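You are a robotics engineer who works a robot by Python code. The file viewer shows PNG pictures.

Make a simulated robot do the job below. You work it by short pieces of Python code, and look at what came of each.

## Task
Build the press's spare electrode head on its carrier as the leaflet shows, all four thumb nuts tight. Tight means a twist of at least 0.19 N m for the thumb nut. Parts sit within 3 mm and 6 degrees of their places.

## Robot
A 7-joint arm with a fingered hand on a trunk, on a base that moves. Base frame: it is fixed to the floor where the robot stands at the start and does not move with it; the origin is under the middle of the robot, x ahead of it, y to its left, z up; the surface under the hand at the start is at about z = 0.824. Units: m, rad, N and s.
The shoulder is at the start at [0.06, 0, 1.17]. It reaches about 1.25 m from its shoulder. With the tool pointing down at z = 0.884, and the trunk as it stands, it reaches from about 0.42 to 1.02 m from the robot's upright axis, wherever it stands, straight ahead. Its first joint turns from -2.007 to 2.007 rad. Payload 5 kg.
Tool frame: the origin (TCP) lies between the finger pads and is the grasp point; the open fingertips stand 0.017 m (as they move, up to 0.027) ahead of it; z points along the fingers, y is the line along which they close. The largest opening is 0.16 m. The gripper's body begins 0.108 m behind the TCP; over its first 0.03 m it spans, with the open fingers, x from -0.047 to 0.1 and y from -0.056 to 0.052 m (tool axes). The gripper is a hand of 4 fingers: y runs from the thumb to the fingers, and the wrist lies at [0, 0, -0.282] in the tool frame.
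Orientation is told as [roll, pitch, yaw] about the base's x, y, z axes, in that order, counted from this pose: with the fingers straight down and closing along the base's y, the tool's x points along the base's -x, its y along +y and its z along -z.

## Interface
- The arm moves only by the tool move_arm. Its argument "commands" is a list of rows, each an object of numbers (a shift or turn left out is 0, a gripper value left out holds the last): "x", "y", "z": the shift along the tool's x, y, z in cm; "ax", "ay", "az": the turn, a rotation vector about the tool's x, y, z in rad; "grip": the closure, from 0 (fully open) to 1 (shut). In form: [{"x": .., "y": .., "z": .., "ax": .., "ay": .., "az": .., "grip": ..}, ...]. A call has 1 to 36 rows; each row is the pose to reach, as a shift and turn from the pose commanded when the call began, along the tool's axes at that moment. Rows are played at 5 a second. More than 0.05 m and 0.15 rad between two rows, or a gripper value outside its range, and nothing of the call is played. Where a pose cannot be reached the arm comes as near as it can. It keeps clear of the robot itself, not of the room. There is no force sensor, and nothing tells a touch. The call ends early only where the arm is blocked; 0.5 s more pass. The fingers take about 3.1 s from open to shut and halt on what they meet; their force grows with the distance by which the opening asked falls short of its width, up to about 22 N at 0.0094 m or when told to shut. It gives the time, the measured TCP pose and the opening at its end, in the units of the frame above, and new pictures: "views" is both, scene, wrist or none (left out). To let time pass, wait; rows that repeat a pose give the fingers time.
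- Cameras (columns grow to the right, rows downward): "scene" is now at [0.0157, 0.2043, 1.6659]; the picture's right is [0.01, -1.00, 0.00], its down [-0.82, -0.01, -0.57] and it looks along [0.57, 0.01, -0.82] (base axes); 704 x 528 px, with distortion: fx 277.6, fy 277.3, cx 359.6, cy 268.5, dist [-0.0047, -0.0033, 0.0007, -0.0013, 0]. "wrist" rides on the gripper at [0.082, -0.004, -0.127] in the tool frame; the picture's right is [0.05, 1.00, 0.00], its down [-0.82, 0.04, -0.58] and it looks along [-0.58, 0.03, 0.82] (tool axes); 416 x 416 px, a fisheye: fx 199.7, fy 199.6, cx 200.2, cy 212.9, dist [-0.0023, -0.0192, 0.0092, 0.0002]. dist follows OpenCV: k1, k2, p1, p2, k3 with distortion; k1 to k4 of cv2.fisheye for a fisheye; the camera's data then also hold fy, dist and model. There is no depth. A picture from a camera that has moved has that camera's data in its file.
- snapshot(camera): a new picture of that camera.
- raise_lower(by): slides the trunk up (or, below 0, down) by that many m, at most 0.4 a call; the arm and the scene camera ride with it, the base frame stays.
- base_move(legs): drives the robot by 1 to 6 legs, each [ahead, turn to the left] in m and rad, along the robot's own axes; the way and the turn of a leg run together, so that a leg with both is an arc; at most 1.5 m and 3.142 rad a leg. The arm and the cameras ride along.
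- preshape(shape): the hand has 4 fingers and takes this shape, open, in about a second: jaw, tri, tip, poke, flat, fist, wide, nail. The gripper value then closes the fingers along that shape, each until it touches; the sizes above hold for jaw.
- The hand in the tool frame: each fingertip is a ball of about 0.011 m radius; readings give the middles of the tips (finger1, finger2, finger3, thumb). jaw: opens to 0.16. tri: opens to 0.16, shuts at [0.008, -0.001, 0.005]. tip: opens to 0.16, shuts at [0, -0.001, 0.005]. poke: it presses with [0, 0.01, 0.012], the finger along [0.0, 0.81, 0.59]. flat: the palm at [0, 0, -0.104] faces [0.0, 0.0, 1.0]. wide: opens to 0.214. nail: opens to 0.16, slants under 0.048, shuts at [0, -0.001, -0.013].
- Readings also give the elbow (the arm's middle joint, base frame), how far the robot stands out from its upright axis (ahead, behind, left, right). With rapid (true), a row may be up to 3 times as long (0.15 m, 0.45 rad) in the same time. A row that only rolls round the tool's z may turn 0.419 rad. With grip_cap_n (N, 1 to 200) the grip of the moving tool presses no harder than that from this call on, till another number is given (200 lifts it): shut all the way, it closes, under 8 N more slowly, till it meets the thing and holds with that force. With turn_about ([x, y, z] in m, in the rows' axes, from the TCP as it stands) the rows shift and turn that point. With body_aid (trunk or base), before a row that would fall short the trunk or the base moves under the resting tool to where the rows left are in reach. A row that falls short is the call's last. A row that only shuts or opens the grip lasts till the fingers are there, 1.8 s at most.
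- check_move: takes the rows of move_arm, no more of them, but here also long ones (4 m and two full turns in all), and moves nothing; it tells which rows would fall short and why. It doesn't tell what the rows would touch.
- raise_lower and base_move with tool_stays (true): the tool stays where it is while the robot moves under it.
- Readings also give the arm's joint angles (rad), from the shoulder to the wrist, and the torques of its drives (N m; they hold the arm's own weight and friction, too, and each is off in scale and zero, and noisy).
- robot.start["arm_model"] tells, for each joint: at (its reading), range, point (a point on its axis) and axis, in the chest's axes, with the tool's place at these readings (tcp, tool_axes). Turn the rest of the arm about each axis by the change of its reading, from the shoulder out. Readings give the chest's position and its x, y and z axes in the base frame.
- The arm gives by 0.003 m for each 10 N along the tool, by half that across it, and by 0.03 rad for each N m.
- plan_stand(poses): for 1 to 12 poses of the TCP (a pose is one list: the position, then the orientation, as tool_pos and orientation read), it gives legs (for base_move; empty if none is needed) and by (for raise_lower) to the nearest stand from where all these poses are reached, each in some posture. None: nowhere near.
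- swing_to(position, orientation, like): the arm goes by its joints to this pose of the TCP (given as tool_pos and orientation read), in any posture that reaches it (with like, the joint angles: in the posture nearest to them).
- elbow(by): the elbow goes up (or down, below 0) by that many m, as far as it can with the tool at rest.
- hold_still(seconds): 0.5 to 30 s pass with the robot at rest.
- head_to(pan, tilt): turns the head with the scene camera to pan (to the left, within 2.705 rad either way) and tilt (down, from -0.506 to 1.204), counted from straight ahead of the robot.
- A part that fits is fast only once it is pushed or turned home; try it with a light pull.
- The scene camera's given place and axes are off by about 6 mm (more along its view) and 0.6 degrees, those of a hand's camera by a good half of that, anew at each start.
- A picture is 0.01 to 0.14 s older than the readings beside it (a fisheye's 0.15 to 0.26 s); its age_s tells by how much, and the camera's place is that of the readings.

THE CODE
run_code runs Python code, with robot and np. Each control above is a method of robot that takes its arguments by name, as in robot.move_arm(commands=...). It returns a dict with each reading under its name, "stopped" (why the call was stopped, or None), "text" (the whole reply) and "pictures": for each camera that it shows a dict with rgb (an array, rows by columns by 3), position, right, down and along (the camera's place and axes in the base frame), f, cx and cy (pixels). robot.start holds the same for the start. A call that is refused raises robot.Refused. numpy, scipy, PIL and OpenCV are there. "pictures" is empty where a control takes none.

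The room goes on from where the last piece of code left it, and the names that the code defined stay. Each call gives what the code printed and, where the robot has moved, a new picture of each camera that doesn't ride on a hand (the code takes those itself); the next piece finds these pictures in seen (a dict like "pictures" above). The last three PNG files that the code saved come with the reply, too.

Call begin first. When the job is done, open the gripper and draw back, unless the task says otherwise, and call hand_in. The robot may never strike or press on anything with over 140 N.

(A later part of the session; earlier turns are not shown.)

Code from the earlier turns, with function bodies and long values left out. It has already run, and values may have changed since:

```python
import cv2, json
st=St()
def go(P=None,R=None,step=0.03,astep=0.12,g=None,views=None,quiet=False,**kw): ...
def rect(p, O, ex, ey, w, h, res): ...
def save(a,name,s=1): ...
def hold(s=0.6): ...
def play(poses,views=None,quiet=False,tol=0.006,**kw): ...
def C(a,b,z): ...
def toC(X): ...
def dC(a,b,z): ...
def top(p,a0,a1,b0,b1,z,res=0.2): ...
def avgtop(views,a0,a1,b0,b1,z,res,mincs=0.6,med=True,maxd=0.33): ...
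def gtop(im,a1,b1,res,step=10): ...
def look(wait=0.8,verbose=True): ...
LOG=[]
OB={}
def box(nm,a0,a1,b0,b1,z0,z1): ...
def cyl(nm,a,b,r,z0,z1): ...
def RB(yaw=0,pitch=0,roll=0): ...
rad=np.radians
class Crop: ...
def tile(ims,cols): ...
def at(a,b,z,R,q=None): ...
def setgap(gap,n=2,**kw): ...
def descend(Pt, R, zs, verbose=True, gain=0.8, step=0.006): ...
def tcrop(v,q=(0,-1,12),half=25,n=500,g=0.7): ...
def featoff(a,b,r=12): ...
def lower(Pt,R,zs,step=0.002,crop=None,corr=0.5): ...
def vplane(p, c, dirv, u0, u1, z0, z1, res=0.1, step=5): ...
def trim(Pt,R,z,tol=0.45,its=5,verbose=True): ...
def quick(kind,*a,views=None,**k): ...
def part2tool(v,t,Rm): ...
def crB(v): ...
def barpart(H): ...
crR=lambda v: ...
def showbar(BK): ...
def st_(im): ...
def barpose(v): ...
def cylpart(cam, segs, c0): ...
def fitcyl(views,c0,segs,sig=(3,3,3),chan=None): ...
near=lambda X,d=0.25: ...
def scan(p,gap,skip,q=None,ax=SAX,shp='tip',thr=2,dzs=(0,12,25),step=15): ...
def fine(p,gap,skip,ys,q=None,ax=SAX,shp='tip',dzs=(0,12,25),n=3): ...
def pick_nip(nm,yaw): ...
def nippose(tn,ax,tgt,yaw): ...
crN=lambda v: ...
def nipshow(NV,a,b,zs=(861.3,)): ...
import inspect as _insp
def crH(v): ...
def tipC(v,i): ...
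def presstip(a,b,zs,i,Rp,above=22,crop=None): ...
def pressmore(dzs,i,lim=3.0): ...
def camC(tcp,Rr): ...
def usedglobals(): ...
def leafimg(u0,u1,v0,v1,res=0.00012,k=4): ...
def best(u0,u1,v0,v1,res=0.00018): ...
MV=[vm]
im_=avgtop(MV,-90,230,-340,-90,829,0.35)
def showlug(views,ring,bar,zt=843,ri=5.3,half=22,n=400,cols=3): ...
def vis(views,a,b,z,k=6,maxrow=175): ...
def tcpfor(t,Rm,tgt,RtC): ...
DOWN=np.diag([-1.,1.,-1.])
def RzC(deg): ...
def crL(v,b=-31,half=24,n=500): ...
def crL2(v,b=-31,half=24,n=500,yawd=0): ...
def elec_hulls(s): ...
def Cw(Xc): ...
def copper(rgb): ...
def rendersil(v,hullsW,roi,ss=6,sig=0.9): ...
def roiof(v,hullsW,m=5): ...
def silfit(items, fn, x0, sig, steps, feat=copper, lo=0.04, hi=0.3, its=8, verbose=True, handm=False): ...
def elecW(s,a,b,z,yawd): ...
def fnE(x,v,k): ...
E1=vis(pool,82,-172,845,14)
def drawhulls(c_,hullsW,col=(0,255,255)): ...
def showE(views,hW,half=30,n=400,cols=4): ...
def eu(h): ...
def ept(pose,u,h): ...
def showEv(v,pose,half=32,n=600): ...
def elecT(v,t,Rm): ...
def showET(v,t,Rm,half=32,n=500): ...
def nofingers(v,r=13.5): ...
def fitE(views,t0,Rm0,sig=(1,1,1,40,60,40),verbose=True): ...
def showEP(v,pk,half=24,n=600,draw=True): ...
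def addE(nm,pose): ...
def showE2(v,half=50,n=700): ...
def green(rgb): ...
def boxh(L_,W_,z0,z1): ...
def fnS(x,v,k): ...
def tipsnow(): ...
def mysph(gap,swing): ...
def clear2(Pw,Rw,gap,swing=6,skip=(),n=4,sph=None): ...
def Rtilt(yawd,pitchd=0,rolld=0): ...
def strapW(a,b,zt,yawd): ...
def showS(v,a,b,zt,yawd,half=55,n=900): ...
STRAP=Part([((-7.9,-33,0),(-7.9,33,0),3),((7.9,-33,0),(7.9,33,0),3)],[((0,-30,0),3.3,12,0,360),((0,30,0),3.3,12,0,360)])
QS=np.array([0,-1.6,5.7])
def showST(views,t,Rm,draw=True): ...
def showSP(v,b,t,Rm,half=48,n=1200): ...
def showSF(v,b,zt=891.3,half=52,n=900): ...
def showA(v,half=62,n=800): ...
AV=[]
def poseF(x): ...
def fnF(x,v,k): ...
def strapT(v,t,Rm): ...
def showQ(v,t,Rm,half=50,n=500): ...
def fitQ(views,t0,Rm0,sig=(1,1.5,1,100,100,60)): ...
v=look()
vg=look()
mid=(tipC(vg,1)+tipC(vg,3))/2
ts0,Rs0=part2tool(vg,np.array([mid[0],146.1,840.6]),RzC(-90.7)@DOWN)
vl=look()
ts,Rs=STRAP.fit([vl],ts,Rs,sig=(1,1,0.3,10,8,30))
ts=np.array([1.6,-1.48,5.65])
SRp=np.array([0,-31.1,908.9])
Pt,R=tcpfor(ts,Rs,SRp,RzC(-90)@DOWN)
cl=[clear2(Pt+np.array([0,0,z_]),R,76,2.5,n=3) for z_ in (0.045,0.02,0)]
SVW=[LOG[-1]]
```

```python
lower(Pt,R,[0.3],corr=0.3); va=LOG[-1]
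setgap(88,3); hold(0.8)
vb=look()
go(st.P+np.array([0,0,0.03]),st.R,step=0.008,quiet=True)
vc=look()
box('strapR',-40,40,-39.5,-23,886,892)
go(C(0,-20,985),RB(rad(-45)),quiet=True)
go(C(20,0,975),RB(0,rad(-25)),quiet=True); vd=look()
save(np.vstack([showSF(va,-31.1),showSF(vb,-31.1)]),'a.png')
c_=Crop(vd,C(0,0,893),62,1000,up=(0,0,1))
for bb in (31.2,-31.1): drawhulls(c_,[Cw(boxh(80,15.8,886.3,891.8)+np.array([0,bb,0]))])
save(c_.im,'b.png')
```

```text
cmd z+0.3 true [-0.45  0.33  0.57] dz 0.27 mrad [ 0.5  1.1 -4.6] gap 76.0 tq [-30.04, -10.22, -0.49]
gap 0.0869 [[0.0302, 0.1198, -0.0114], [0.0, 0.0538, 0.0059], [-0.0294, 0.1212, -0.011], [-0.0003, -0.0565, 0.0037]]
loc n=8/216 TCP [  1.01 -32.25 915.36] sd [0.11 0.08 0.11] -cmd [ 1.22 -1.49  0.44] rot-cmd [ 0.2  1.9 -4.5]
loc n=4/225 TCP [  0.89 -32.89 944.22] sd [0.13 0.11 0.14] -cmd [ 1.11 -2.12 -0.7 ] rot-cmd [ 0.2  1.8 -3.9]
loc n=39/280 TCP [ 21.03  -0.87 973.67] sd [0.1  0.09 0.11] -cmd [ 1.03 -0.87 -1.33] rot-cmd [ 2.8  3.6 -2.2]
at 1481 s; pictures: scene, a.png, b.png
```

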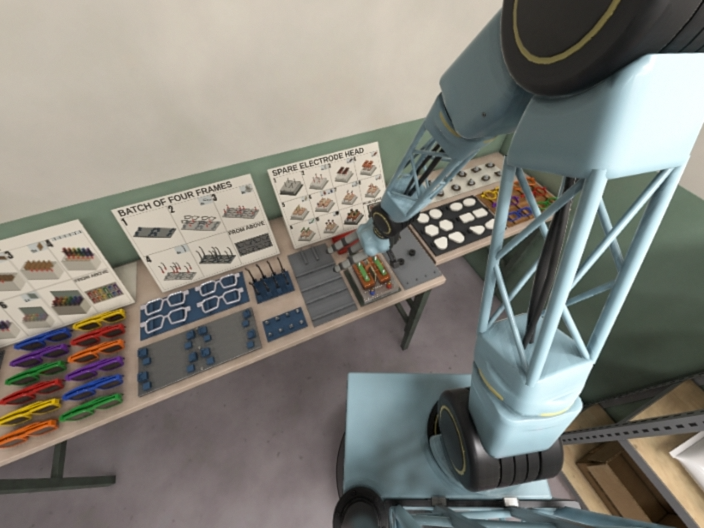

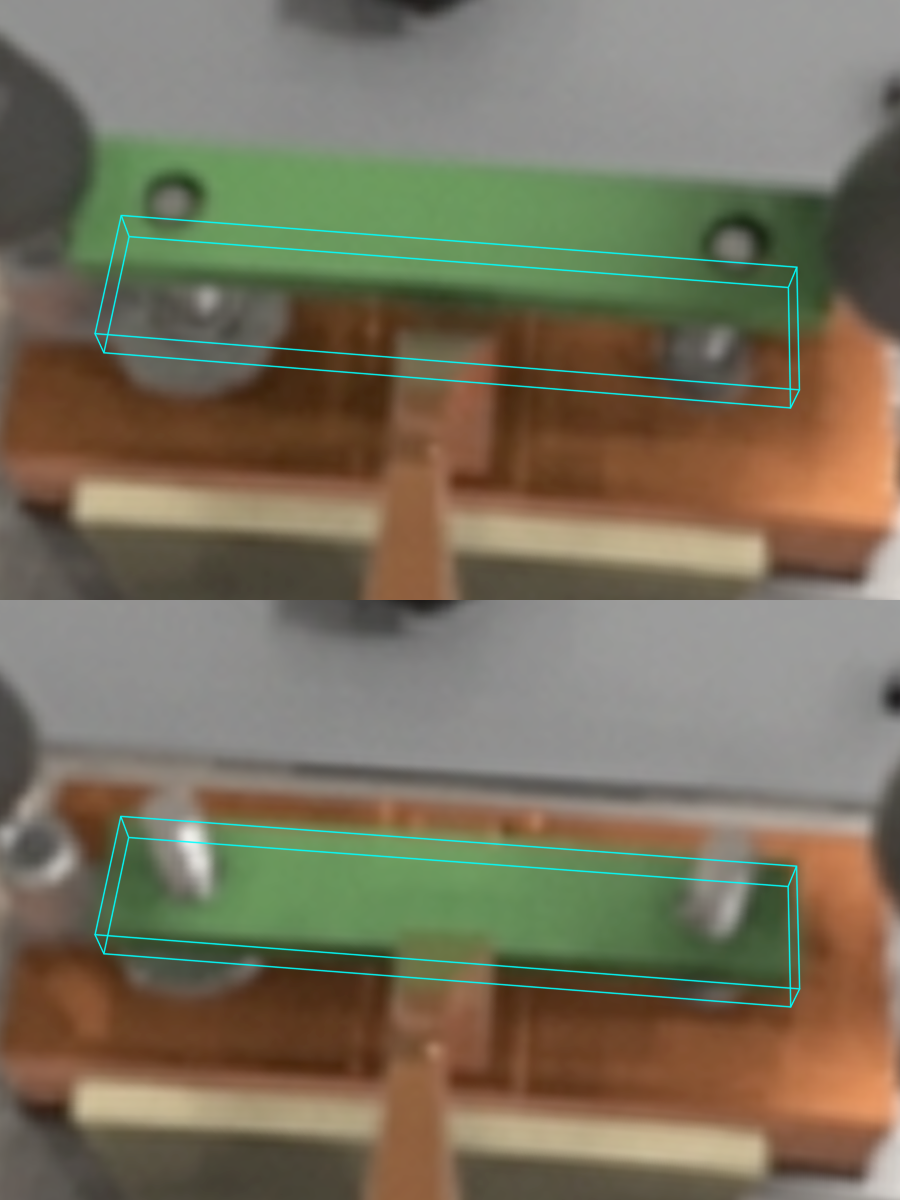

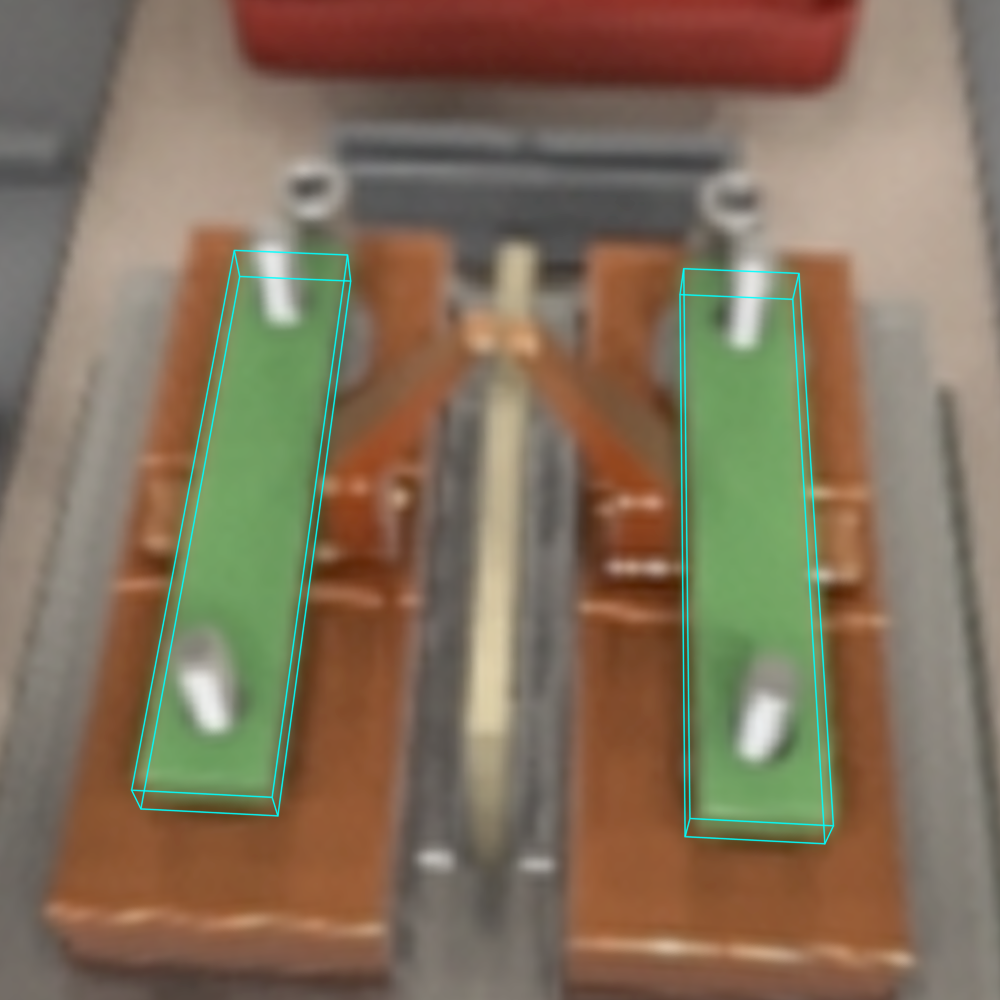

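```python
setgap(60,5)
Rr=RB(0,rad(-40)); print(clear2(C(5,0,952),Rr,60,0,n=2))
try:
    go(C(5,0,952),Rr); vfr=look()
except RuntimeError as ex_:
    print(ex_); vfr=look()
print(toC(vfr['position']))
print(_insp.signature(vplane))
save(Crop(vfr,C(-52,0,875),62,1200,up=(0,0,1)).im[300:900],'b.png')
im_=vplane(vfr,C(-52,0,0),dC(0,-1,0)*1000,-60,60,855,900,0.1,5)
save(im_,'a.png')
```

```text
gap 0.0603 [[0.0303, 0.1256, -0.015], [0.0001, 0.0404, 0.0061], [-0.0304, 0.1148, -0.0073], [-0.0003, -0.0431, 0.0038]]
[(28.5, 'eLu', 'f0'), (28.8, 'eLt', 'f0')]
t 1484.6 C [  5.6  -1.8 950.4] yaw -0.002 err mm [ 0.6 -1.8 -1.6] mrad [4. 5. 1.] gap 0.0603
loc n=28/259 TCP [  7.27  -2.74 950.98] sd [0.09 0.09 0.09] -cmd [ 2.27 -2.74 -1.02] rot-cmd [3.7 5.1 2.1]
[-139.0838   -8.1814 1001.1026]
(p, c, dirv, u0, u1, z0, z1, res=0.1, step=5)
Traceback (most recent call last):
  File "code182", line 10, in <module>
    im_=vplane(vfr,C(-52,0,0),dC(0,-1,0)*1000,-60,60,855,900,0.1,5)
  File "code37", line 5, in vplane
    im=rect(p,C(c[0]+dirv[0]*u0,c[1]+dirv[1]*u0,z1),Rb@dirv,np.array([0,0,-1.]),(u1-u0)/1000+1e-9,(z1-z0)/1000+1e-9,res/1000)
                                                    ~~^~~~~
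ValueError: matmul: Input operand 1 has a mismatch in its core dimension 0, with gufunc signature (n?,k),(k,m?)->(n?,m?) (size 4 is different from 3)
at 1485 s; pictures: scene, b.png
```

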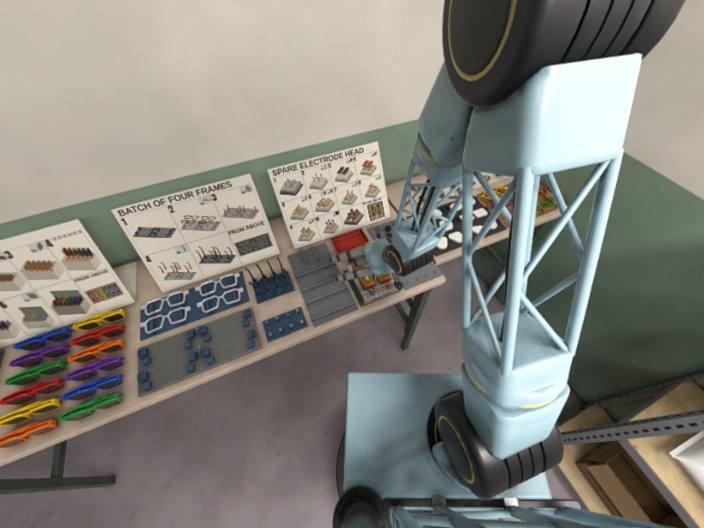

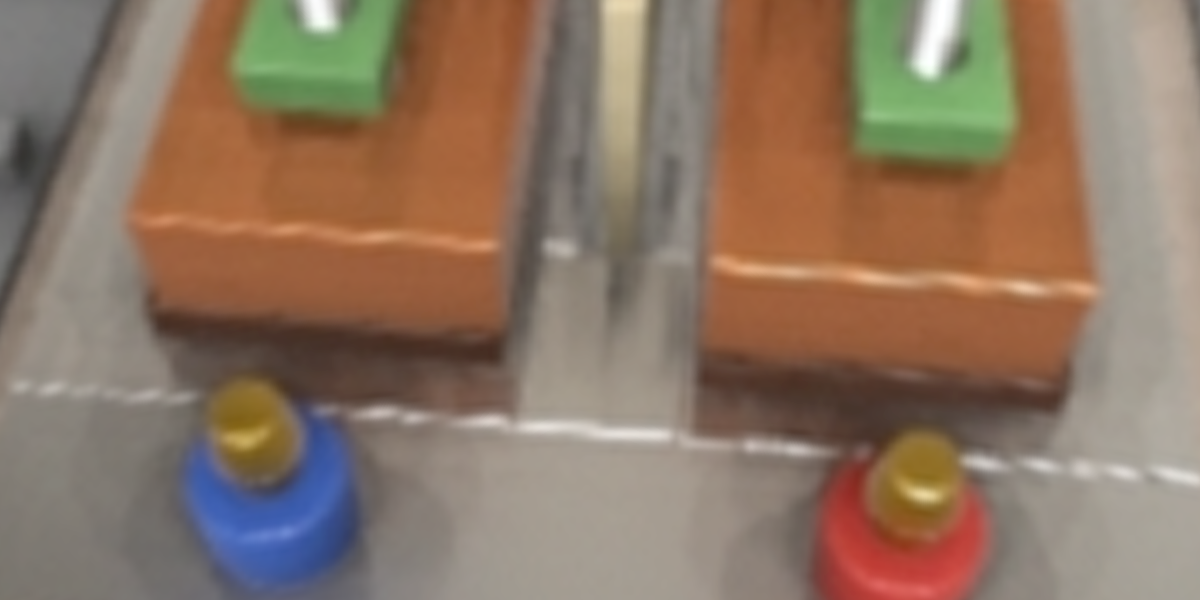

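```python
im_=rect(vfr,C(-52,60,900),dC(0,-1000,0),np.array([0,0,-1.]),0.12,0.045,0.0001).copy()
im_=np.ascontiguousarray(np.clip((im_/255.)**0.7*255,0,255).astype(np.uint8))
for b_ in (50,31,12,0,-12,-31,-50): x_=int((60-b_)*10); cv2.line(im_,(x_,0),(x_,449),(0,255,255),1); cv2.putText(im_,str(b_),(x_+2,12),0,0.45,(255,255,0),1)
for z_ in (861.3,867.3,883.2): y_=int((900-z_)*10); cv2.line(im_,(0,y_),(1199,y_),(0,255,255),1)
save(im_,'a.png')
```

```text
at 1485 s; pictures: a.png
```

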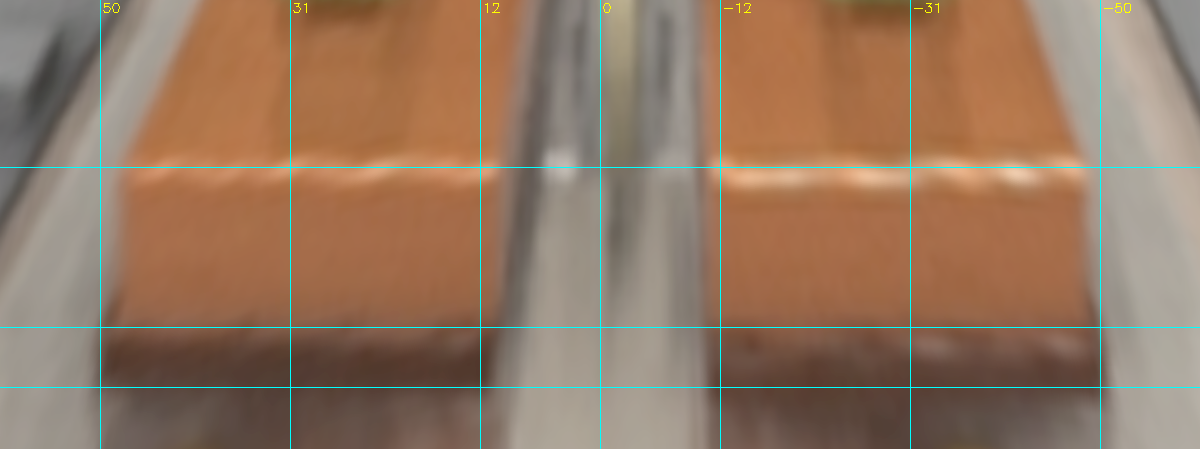

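```python
cyl('blue',-73.2,30.8,7.8,861,872.5); cyl('bluet',-73.2,30.8,3.6,872,883.3)
OB['blockL']=('box',np.array([-52,10,867.]),np.array([52,48,883.3])); OB['blockR']=('box',np.array([-52,-48.6,867.]),np.array([52,-10.8,883.3]))
for bb,sk in ((14.5,'blockL'),(-15.3,'blockR')):
    for zz in (879,881):
        Rr=Rtilt(-90,0,1.9); Pq=at(0,bb,zz,Rr,QS)
        print(bb,zz,clear2(Pq,Rr,113,6,n=4),clear2(Pq,Rr,100,6,skip=(sk,),n=4))
```

```text
14.5 879 [(-2.1, 'blue', 'th'), (-0.5, 'bluet', 'th'), (2.4, 'blockL', 'th'), (3.9, 'carrier', 'th')] [(0.0, 'bluet', 'th'), (0.6, 'blue', 'th'), (1.9, 'plateL', 'th'), (4.1, 'carrier', 'th')]
14.5 881 [(-1.0, 'blue', 'th'), (-0.4, 'bluet', 'th'), (2.4, 'blockL', 'th'), (5.9, 'carrier', 'th')] [(0.6, 'bluet', 'th'), (1.7, 'blue', 'th'), (3.6, 'plateL', 'th'), (6.1, 'carrier', 'th')]
-15.3 879 [(-2.5, 'red', 'th'), (-1.2, 'redt', 'th'), (2.4, 'blockR', 'th'), (3.9, 'carrier', 'th')] [(-0.7, 'redt', 'th'), (0.3, 'red', 'th'), (1.4, 'plateR', 'th'), (4.1, 'carrier', 'th')]
-15.3 881 [(-1.4, 'red', 'th'), (-1.1, 'redt', 'th'), (2.4, 'blockR', 'th'), (5.9, 'carrier', 'th')] [(-0.1, 'redt', 'th'), (1.3, 'red', 'th'), (3.1, 'plateR', 'th'), (6.0, 'lugR', 'f0')]
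at 1485 s; pictures: none, as the robot has not moved
```

```python
R=Rtilt(-90,15,1.9); Pt=at(0.3,13.0,880.8,R,QS)
print([clear2(Pt+np.array([0,0,z_]),R,112,6,n=4) for z_ in (0.05,0.03,0.012,0)], clear2(Pt+dC(0,1.5,0),R,100,6,skip=('blockL',),n=4))
go(C(10,0,1000),RB(0,rad(-10)),quiet=True)
setgap(113,6)
go(C(0,10,1000),RB(rad(-60)),quiet=True)
go(Pt+np.array([0,0,0.09]),R,quiet=True)
descend(Pt,R,[60,35,16])
v=LOG[-1]; print([tipC(v,i).round(1) for i in range(4)], v['gap'])
save(tcrop(v,(0,0,15),80,900).im,'a.png')
```

```text
[[(30.5, 'lugL', 'f0'), (30.5, 'studFL', 'th'), (32.2, 'barrier', 'th'), (34.2, 'strapL', 'th')], [(16.4, 'lugL', 'f0'), (17.2, 'blockL', 'th'), (17.4, 'bluet', 'th'), (20.4, 'strapL', 'th')], [(3.9, 'blockL', 'th'), (4.3, 'bluet', 'th'), (9.1, 'blue', 'th'), (12.5, 'lugL', 'f0')], [(0.1, 'blue', 'th'), (1.6, 'blockL', 'th'), (1.9, 'bluet', 'th'), (5.7, 'carrier', 'th')]] [(1.6, 'blue', 'th'), (2.0, 'bluet', 'th'), (3.3, 'plateL', 'th'), (5.9, 'carrier', 'th')]
gap 0.11 [[0.0303, 0.1256, -0.015], [0.0004, 0.0673, 0.0069], [-0.0296, 0.1246, -0.0146], [-0.0001, -0.0684, 0.0038]]
 z+60.0 true-aim [-1.1   1.21  1.1 ] mrad [ 0.8  1.  -1.4] gap 110.0
 z+35.0 true-aim [ 0.25  1.16 -0.42] mrad [ 1.   0.2 -1.9] gap 110.0
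 z+16.0 true-aim [-0.07 -0.91 -0.35] mrad [-0.2  1.7 -2. ] gap 110.0
[array([126.8,  34.7, 928.1]), array([ 69.1,  12.1, 897.5]), array([125.6, -23.1, 912.2]), array([-66.6,  12.2, 896.2])] 110.0
at 1499 s; pictures: scene, a.png
```

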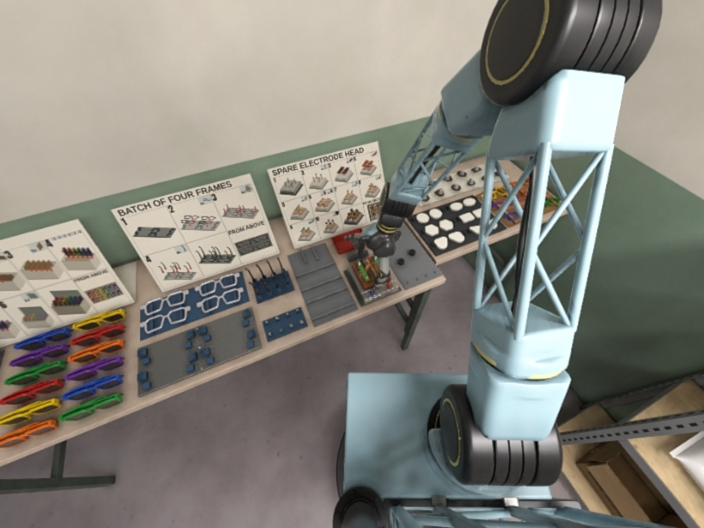

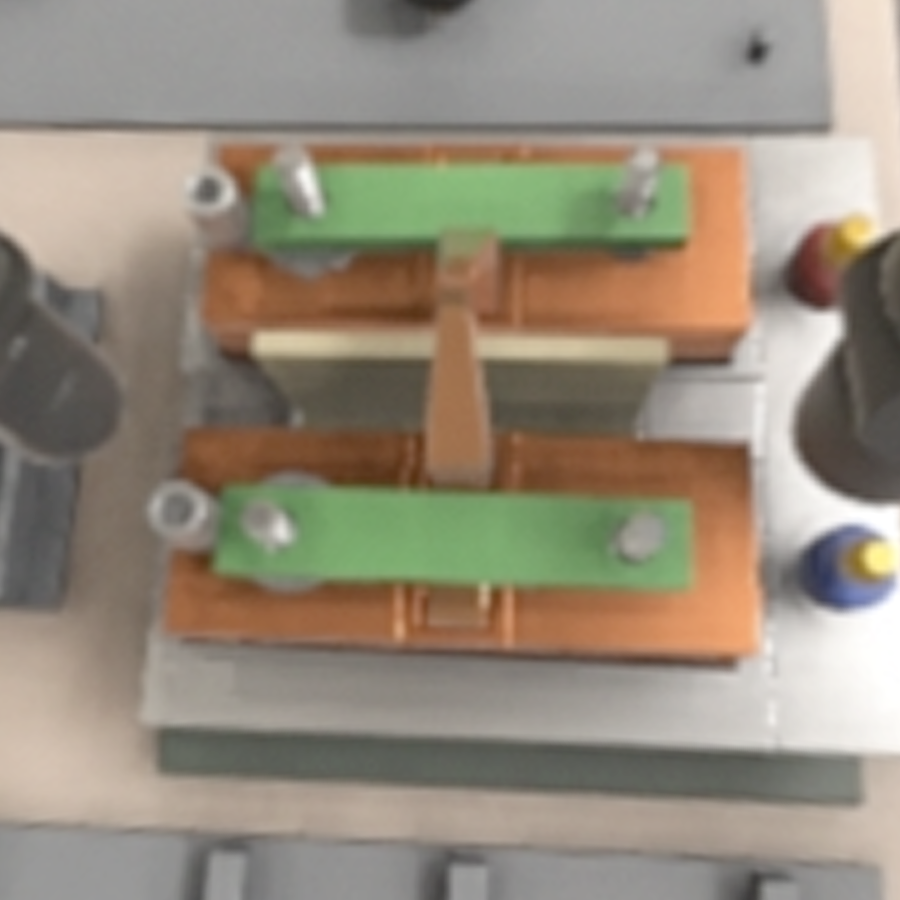

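```python
def edgeb(v,a0,a1,b0,b1,z,sign):
    im_=top(v,a0,a1,b0,b1,z,0.1).astype(np.float32)   # columns: b from b1 down to b0
    pr=(im_[...,0]-im_[...,2]).mean(0); g_=-np.gradient(cv2.GaussianBlur(pr[None],(0,0),4)[0])*sign
    i_=int(np.argmax(g_[5:-5]))+5
    return round(b1-i_*0.1,1)
def blockL(v): return dict(outer=(edgeb(v,-46,-15,44,54,883.2,-1),edgeb(v,15,46,44,54,883.2,-1)),inner=(edgeb(v,-46,-38,6,15,883.2,1),edgeb(v,38,46,6,15,883.2,1)))
print(blockL(v),blockL(AV[1]))
descend(Pt,R,[7,2.5,0])
v=LOG[-1]; print([tipC(v,i).round(1) for i in (1,3)],blockL(v))
play([(st.P,st.R,1.0)]*2,grip_cap_n=14,quiet=True); hold(1.0)
vg=look(); print([tipC(vg,i).round(1) for i in (1,3)],vg['gap'],blockL(vg))
save(tcrop(vg,(0,0,5),80,900).im,'a.png')
```

```text
{'outer': (48.2, 48.4), 'inner': (10.9, 10.4)} {'outer': (48.4, 48.4), 'inner': (10.7, 10.4)}
 z+7.0 true-aim [-0.1   0.48 -0.29] mrad [ 0.3  0.2 -1.9] gap 110.0
 z+2.5 true-aim [-0.31 -0.49  0.28] mrad [-0.9  0.4 -1.6] gap 110.0
 z+0.0 true-aim [ 0.21  0.68 -0.25] mrad [-0.3  0.5 -1.5] gap 110.0
[array([ 69.4,  13.7, 881.7]), array([-66.3,  13.8, 880.3])] {'outer': (48.2, 48.4), 'inner': (10.9, 10.5)}
loc n=3/216 TCP [  2.33  12.23 885.72] sd [0.12 0.07 0.13] -cmd [ 1.55 -0.57 -0.62] rot-cmd [-0.5 -3.5 -1.8]
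[array([ 60. ,  12.7, 882.2]), array([-62.4,  14.3, 879.7])] 108.0 {'outer': (48.1, 48.4), 'inner': (10.7, 10.5)}
at 1507 s; pictures: scene, a.png
```

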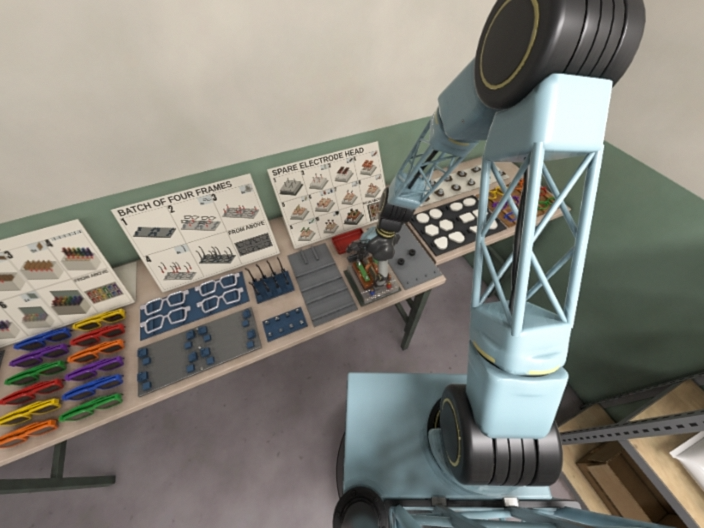

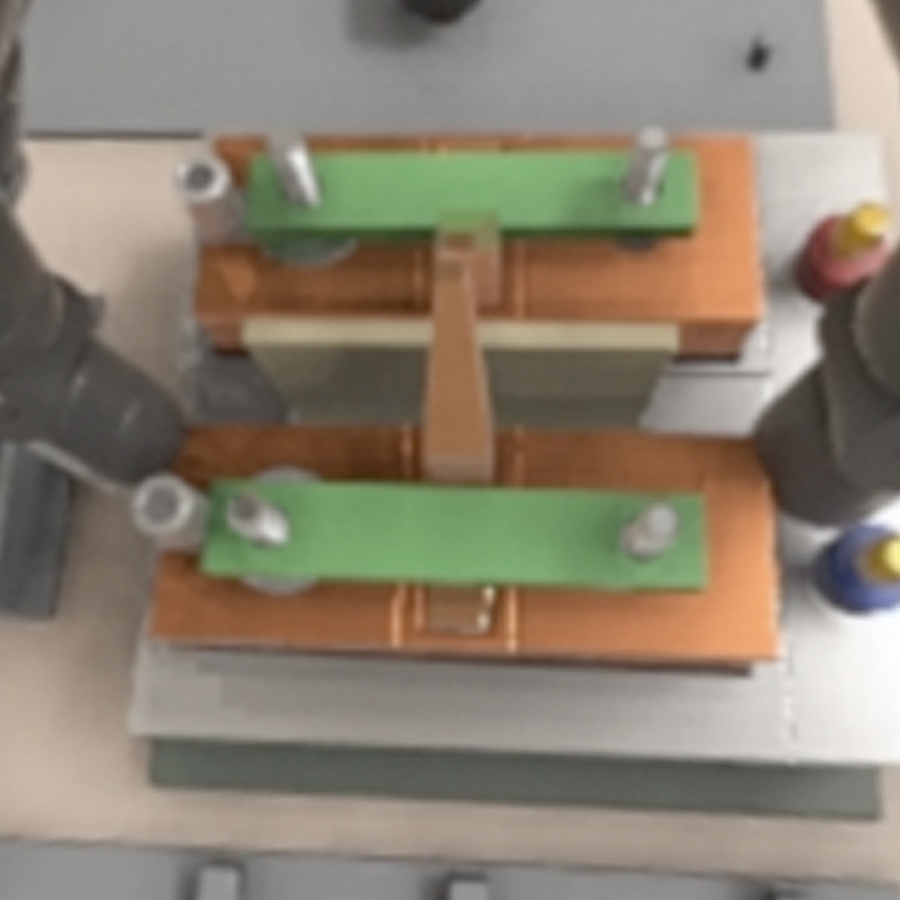

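```python
for k_ in range(8):
    go(st.P+dC(0,0.7,0),st.R,quiet=True)
    v=look(0.6,verbose=False); e_=blockL(v)
    print(k_,(toC(v['Pt'])-toC(vg['Pt'])).round(2),[tipC(v,i).round(1) for i in (1,3)],e_)
    if np.mean(e_['outer'])>49.35: break
save(tcrop(v,(0,0,5),80,900).im,'a.png')
```

```text
0 [0.03 0.18 0.6 ] [array([ 60. ,  12.9, 882.7]), array([-62.4,  14.4, 880.4])] {'outer': (48.3, 48.6), 'inner': (10.7, 10.7)}
1 [-0.08  1.04  0.47] [array([ 59.9,  13.8, 882.7]), array([-62.5,  15.3, 880.2])] {'outer': (49.2, 49.4), 'inner': (11.5, 11.4)}
2 [-0.06  1.12  0.48] [array([ 59.9,  13.9, 882.7]), array([-62.4,  15.3, 880.2])] {'outer': (49.3, 49.5), 'inner': (11.6, 11.5)}
at 1510 s; pictures: scene, a.png
```

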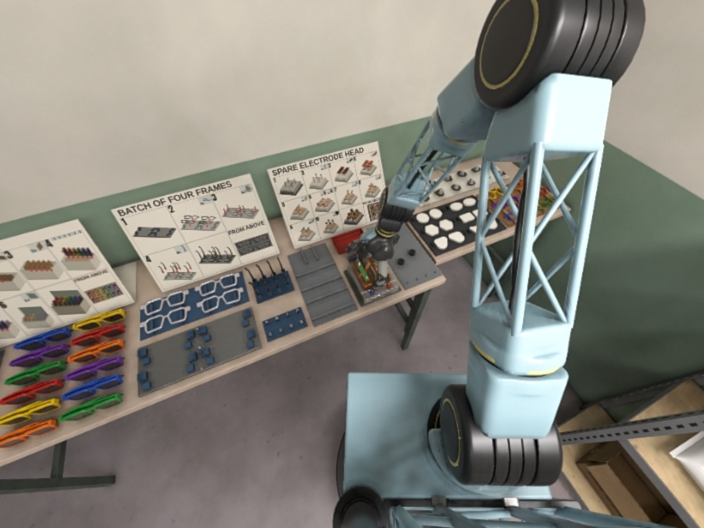

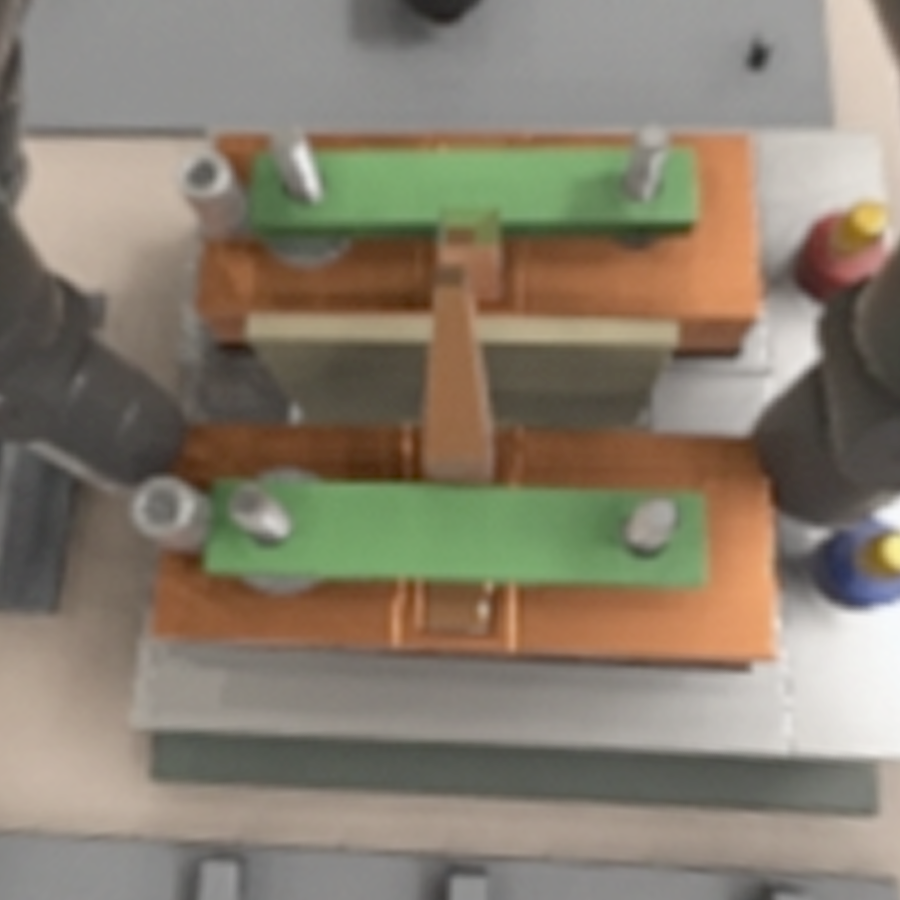

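```python
go(st.P+dC(0,-0.6,-0.3),st.R,quiet=True)
setgap(111,3)
go(st.P+dC(0,-1.5,0),st.R,quiet=True)
v=look(); print([tipC(v,i).round(1) for i in (1,3)],blockL(v))
go(st.P+np.array([0,0,0.02]),st.R,step=0.005,quiet=True)
go(st.P+np.array([0,0,0.04]),st.R,step=0.012,quiet=True)
OB['blockL']=('box',np.array([-52,11.4,867.]),np.array([52,49.5,883.3]))
def blockR(v): return dict(outer=(edgeb(v,-46,-15,-54,-44,883.2,1),edgeb(v,15,46,-54,-44,883.2,1)),inner=(edgeb(v,-46,-38,-15,-6,883.2,-1),edgeb(v,38,46,-15,-6,883.2,-1)))
print('R',blockR(AV[2]),blockR(AV[0]),blockR(v))
setgap(113,3)
R=Rtilt(-90,-12,1.9); Pt=at(0.3,-13.7,880.6,R,QS)
cl=[clear2(Pt+np.array([0,0,z_]),R,112,6,n=4) for z_ in (0.05,0.03,0.012,0)]; print(cl)
go(Pt+np.array([0,0,0.06]),R,quiet=True)
descend(Pt,R,[35,16])
v=LOG[-1]; print([tipC(v,i).round(1) for i in range(4)], v['gap'],blockR(v))
save(tcrop(v,(0,0,15),80,900).im,'a.png')
```

```text
gap 0.1072 [[0.0298, 0.1139, -0.0073], [-0.0004, 0.057, 0.0058], [-0.0299, 0.1145, -0.0073], [0.0002, -0.0662, 0.0058]]
loc n=3/232 TCP [  1.71  11.69 887.41] sd [0.11 0.07 0.12] -cmd [ 0.93 -1.11  1.37] rot-cmd [-1.2  0.3 -0.8]
[array([ 68.2,  12.6, 883.8]), array([-65.8,  13.2, 881.2])] {'outer': (49.4, 49.4), 'inner': (12.0, 11.4)}
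R {'outer': (-48.4, -48.5), 'inner': (-10.7, -10.4)} {'outer': (-48.2, -48.2), 'inner': (-10.6, -10.6)} {'outer': (-49.1, -48.9), 'inner': (-10.9, -9.1)}
gap 0.1126 [[0.0297, 0.1227, -0.0121], [-0.0003, 0.0669, 0.007], [-0.0302, 0.1252, -0.0153], [-0.0004, -0.069, 0.0058]]
[[(30.0, 'lugR', 'f0'), (30.1, 'studFR', 'th'), (32.2, 'barrier', 'th'), (33.9, 'strapR', 'th')], [(15.9, 'lugR', 'f0'), (16.8, 'redt', 'th'), (17.0, 'blockR', 'th'), (20.1, 'strapR', 'th')], [(3.6, 'redt', 'th'), (3.7, 'blockR', 'th'), (8.7, 'red', 'th'), (12.0, 'lugR', 'f0')], [(-0.3, 'red', 'th'), (1.2, 'redt', 'th'), (1.6, 'blockR', 'th'), (5.5, 'carrier', 'th')]]
 z+35.0 true-aim [ 0.7  -1.15 -0.91] mrad [-0.9  0.3  1.8] gap 112.9
 z+16.0 true-aim [-0.59  0.63 -1.15] mrad [-1.2  0.9  1.6] gap 112.9
[array([123.3,  20.7, 910.6]), array([ 68.2, -13.1, 896.4]), array([125.8, -37.1, 926.3]), array([-67.7, -14.1, 893.3])] 112.9 {'outer': (-48.3, -48.3), 'inner': (-10.6, -10.9)}
at 1523 s; pictures: scene, a.png
```

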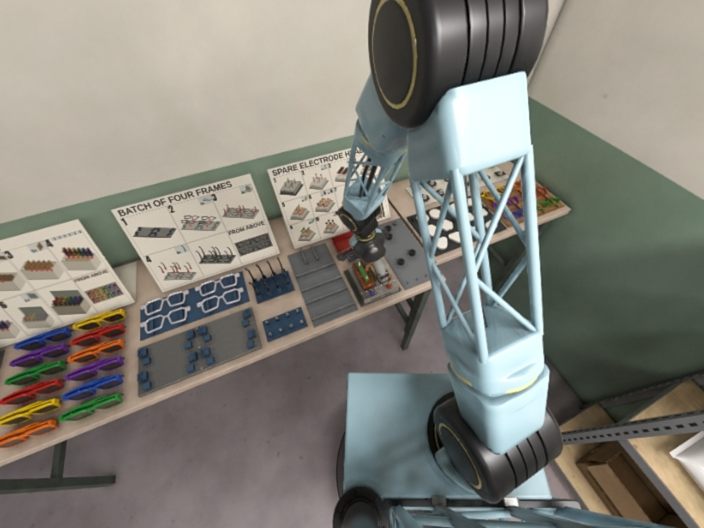

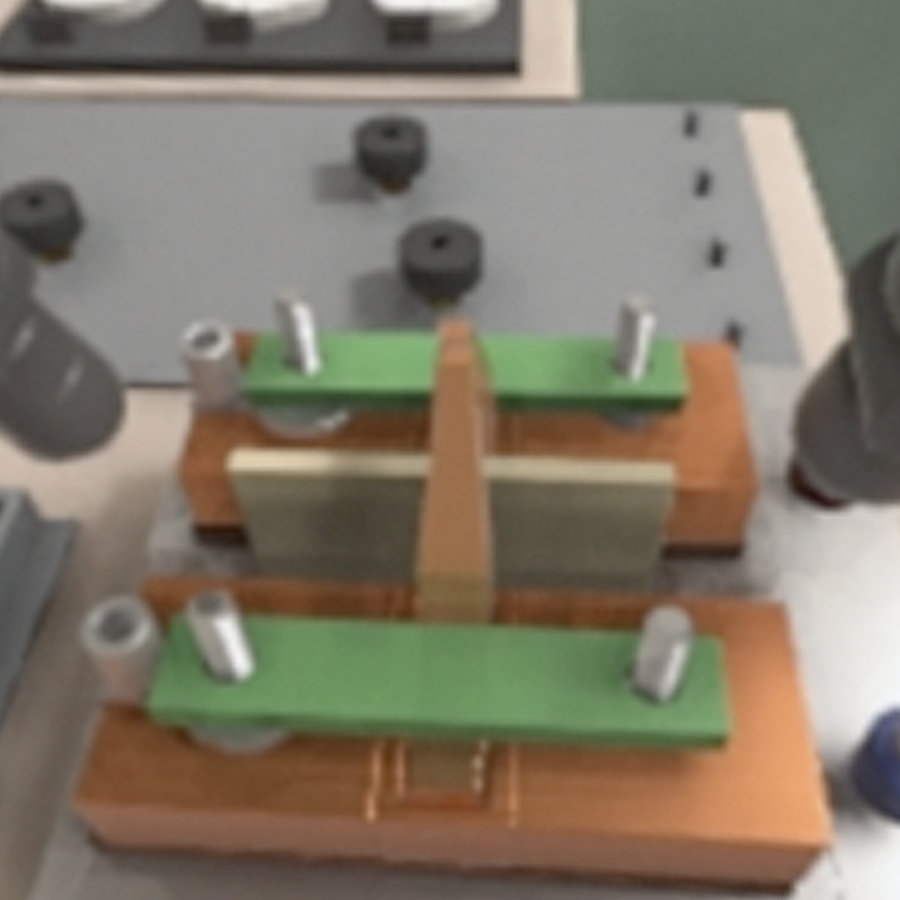

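```python
Pt=Pt+dC(0.8,0.3,0.8)
descend(Pt,R,[7,2.5,0])
v=LOG[-1]; print([tipC(v,i).round(1) for i in (1,3)])
eo=lambda v:(edgeb(v,-50,-45,-54,-44,883.2,1))
print(eo(v))
play([(st.P,st.R,1.0)]*2,grip_cap_n=14,quiet=True); hold(1.0)
vg=look(); print([tipC(vg,i).round(1) for i in (1,3)],eo(vg))
for k_ in range(6):
    go(st.P+dC(0,-0.6,0),st.R,quiet=True)
    v=look(0.6,verbose=False); d_=toC(v['Pt'])-toC(vg['Pt'])
    print(k_,d_.round(2),eo(v))
    if d_[1]<-0.85: break
go(st.P+dC(0,0.5,-0.2),st.R,quiet=True)
setgap(111,4)
go(st.P+dC(0,1.5,0),st.R,quiet=True)
go(st.P+np.array([0,0,0.02]),st.R,step=0.005,quiet=True)
go(st.P+np.array([0,0,0.07]),st.R,step=0.012,quiet=True)
go(C(30,0,985),RB(rad(-45)),quiet=True)
setgap(40,6)
AV=[]
for (aa,bb,zz) in [(75,4,960),(70,35,960),(70,-28,960)]:
    go(C(aa,bb,zz),RB(0),quiet=True); AV.append(look(verbose=False))
print('L',blockL(AV[1]),'R',blockR(AV[2]))
save(np.hstack([gtop(avgtop(AV,-60,60,-60,60,883.2,0.15),60,60,0.15,5),gtop(top(AV[0],-60,60,-30,30,926.5,0.15),60,30,0.15,5)]),'a.png')
```

```text
z+7.0 true-aim [0.33 0.08 0.25] mrad [-2.2  1.8  2. ] gap 112.9
 z+2.5 true-aim [ 0.37  0.27 -0.5 ] mrad [-1.8  1.2  1.7] gap 112.9
 z+0.0 true-aim [-0.47  0.84  0.22] mrad [-1.3  0.6  1.7] gap 112.7
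[array([ 69.1, -12.5, 882.6]), array([-66.8, -12.1, 881.4])]
-48.1
loc n=5/174 TCP [  1.95 -11.69 887.  ] sd [0.12 0.06 0.14] -cmd [ 1.18 -0.76 -0.37] rot-cmd [-0.4  0.3  1. ]
[array([ 58.8, -12.4, 882.8]), array([-61.9, -12.4, 880.7])] -48.0
0 [-0.01 -0.12 -0.08] -48.1
1 [-0.08 -0.14 -0.07] -48.1
2 [ 0.16 -0.96 -0.24] -48.2
gap 0.1128 [[0.03, 0.1238, -0.0155], [-0.0006, 0.0656, 0.0066], [-0.0296, 0.1242, -0.0143], [0.0001, -0.0712, 0.0036]]
gap 0.0408 [[0.0297, 0.1219, -0.0121], [0.0001, 0.03, 0.0053], [-0.0303, 0.1228, -0.0127], [0.0004, -0.0333, 0.0037]]
L {'outer': (49.4, 49.3), 'inner': (11.7, 11.5)} R {'outer': (-49.1, -49.9), 'inner': (-11.3, -12.0)}
at 1550 s; pictures: scene, a.png
```

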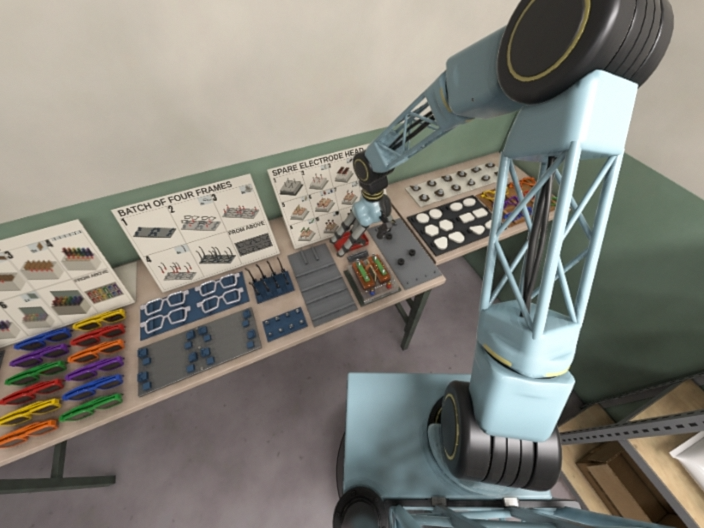

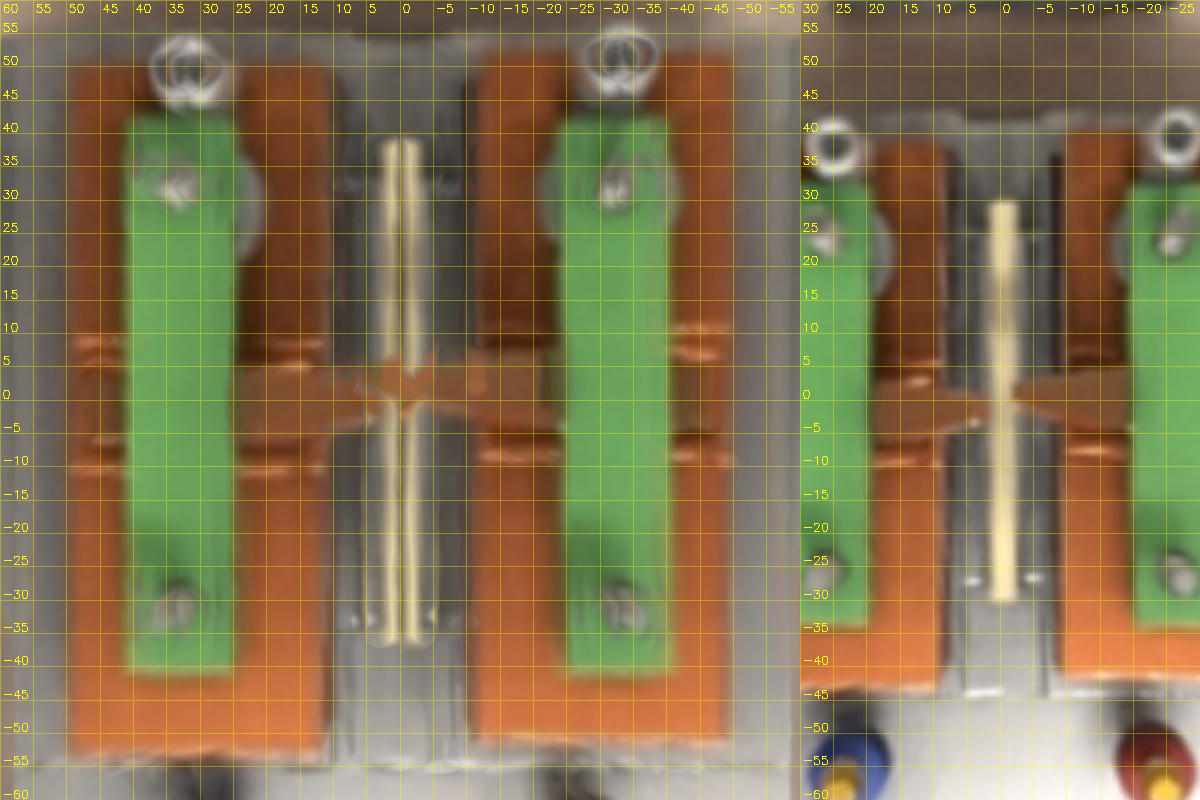

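```python
OB['blockL']=('box',np.array([-53.3,11.5,867.]),np.array([50.7,49.5,883.3])); OB['blockR']=('box',np.array([-51.3,-49.6,867.]),np.array([52.7,-11.5,883.3]))
for k_ in [k_ for k_ in OB if k_.startswith('eL') or k_.startswith('eR')]: OB.pop(k_)
addE('eL',(-1.1,31.5,-90,879)); addE('eR',(1.0,-31.0,90,879)); box('eLf',-6,4,16,47,879,886.3); box('eRf',-4,6,-47,-16,879,886.3)
NVW=[]
for (aa,bb,zz,yw_,pp) in [(70,-150,935,0,0),(190,-160,925,0,0),(120,-150,905,0,-35),(60,-120,925,-90,0)]:
    Rr=RB(rad(yw_),rad(pp)); cl=clear2(C(aa,bb,zz),Rr,40,0,n=2); print(cl)
    if cl[0][0]>14: go(C(aa,bb,max(zz,960)),Rr,quiet=True); go(C(aa,bb,zz),Rr,quiet=True); NVW.append(look(verbose=False))
NP={}
for k_,cc in {'nut0':(16,-127),'nut1':(33.8,-188.8),'nut2':(140.6,-147.3),'nut3':(181.4,-163.7)}.items():
    vv=vis(NVW+MV,cc[0],cc[1],846,8)
    h_=quick('c',(cc[0],cc[1],846.5),3.0,views=vv); h_=quick('c',tuple(h_[0][:3]),2.8,views=vv); print(k_,len(vv),h_); NP[k_]=h_[0][:3]
ims_=[]
def shownut(v,p,half=20,n=400,hk=12,hc=20.3,rk=12.6,rc=5.2):
    c_=Crop(v,C(p[0],p[1],p[2]-8),half,n,up=(0,0,1)); c_.cyl(C(p[0],p[1],p[2]-hk),C(*p),rk); c_.circ(C(*p),2.8); c_.circ(C(p[0],p[1],p[2]-hc),rc,col=(255,255,0)); return c_.im
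for k_ in NP: ims_+= [shownut(v_,NP[k_]) for v_ in (vis(NVW+MV,NP[k_][0],NP[k_][1],846,2))]+[shownut(NVW[2] if k_ in('nut2','nut3') else (E1[0] if k_=='nut1' else NVW[3]),NP[k_])]
save(tile(ims_,3),'a.png')
```

```text
[(31.3, 'studRR', 'i30'), (36.1, 'eRu', 'i30')]
[(63.1, 'nut3', 'th'), (67.1, 'leaflet', 'i-30')]
[(19.4, 'lugR', 'i30'), (26.2, 'blockR', 'i30')]
[(60.9, 'nut0', 'th'), (66.6, 'blockR', 'th')]
nut0 8 (array([  14.03, -127.88,  847.14,    1.34]), np.float64(0.75))
nut1 7 (array([  33.89, -188.72,  846.47,    3.15]), np.float64(0.21))
nut2 3 (array([ 140.46, -147.49,  847.27,    3.19]), np.float64(0.17))
nut3 2 (array([ 180.44, -164.01,  849.56,    3.05]), np.float64(0.15))
at 1564 s; pictures: scene, a.png
```

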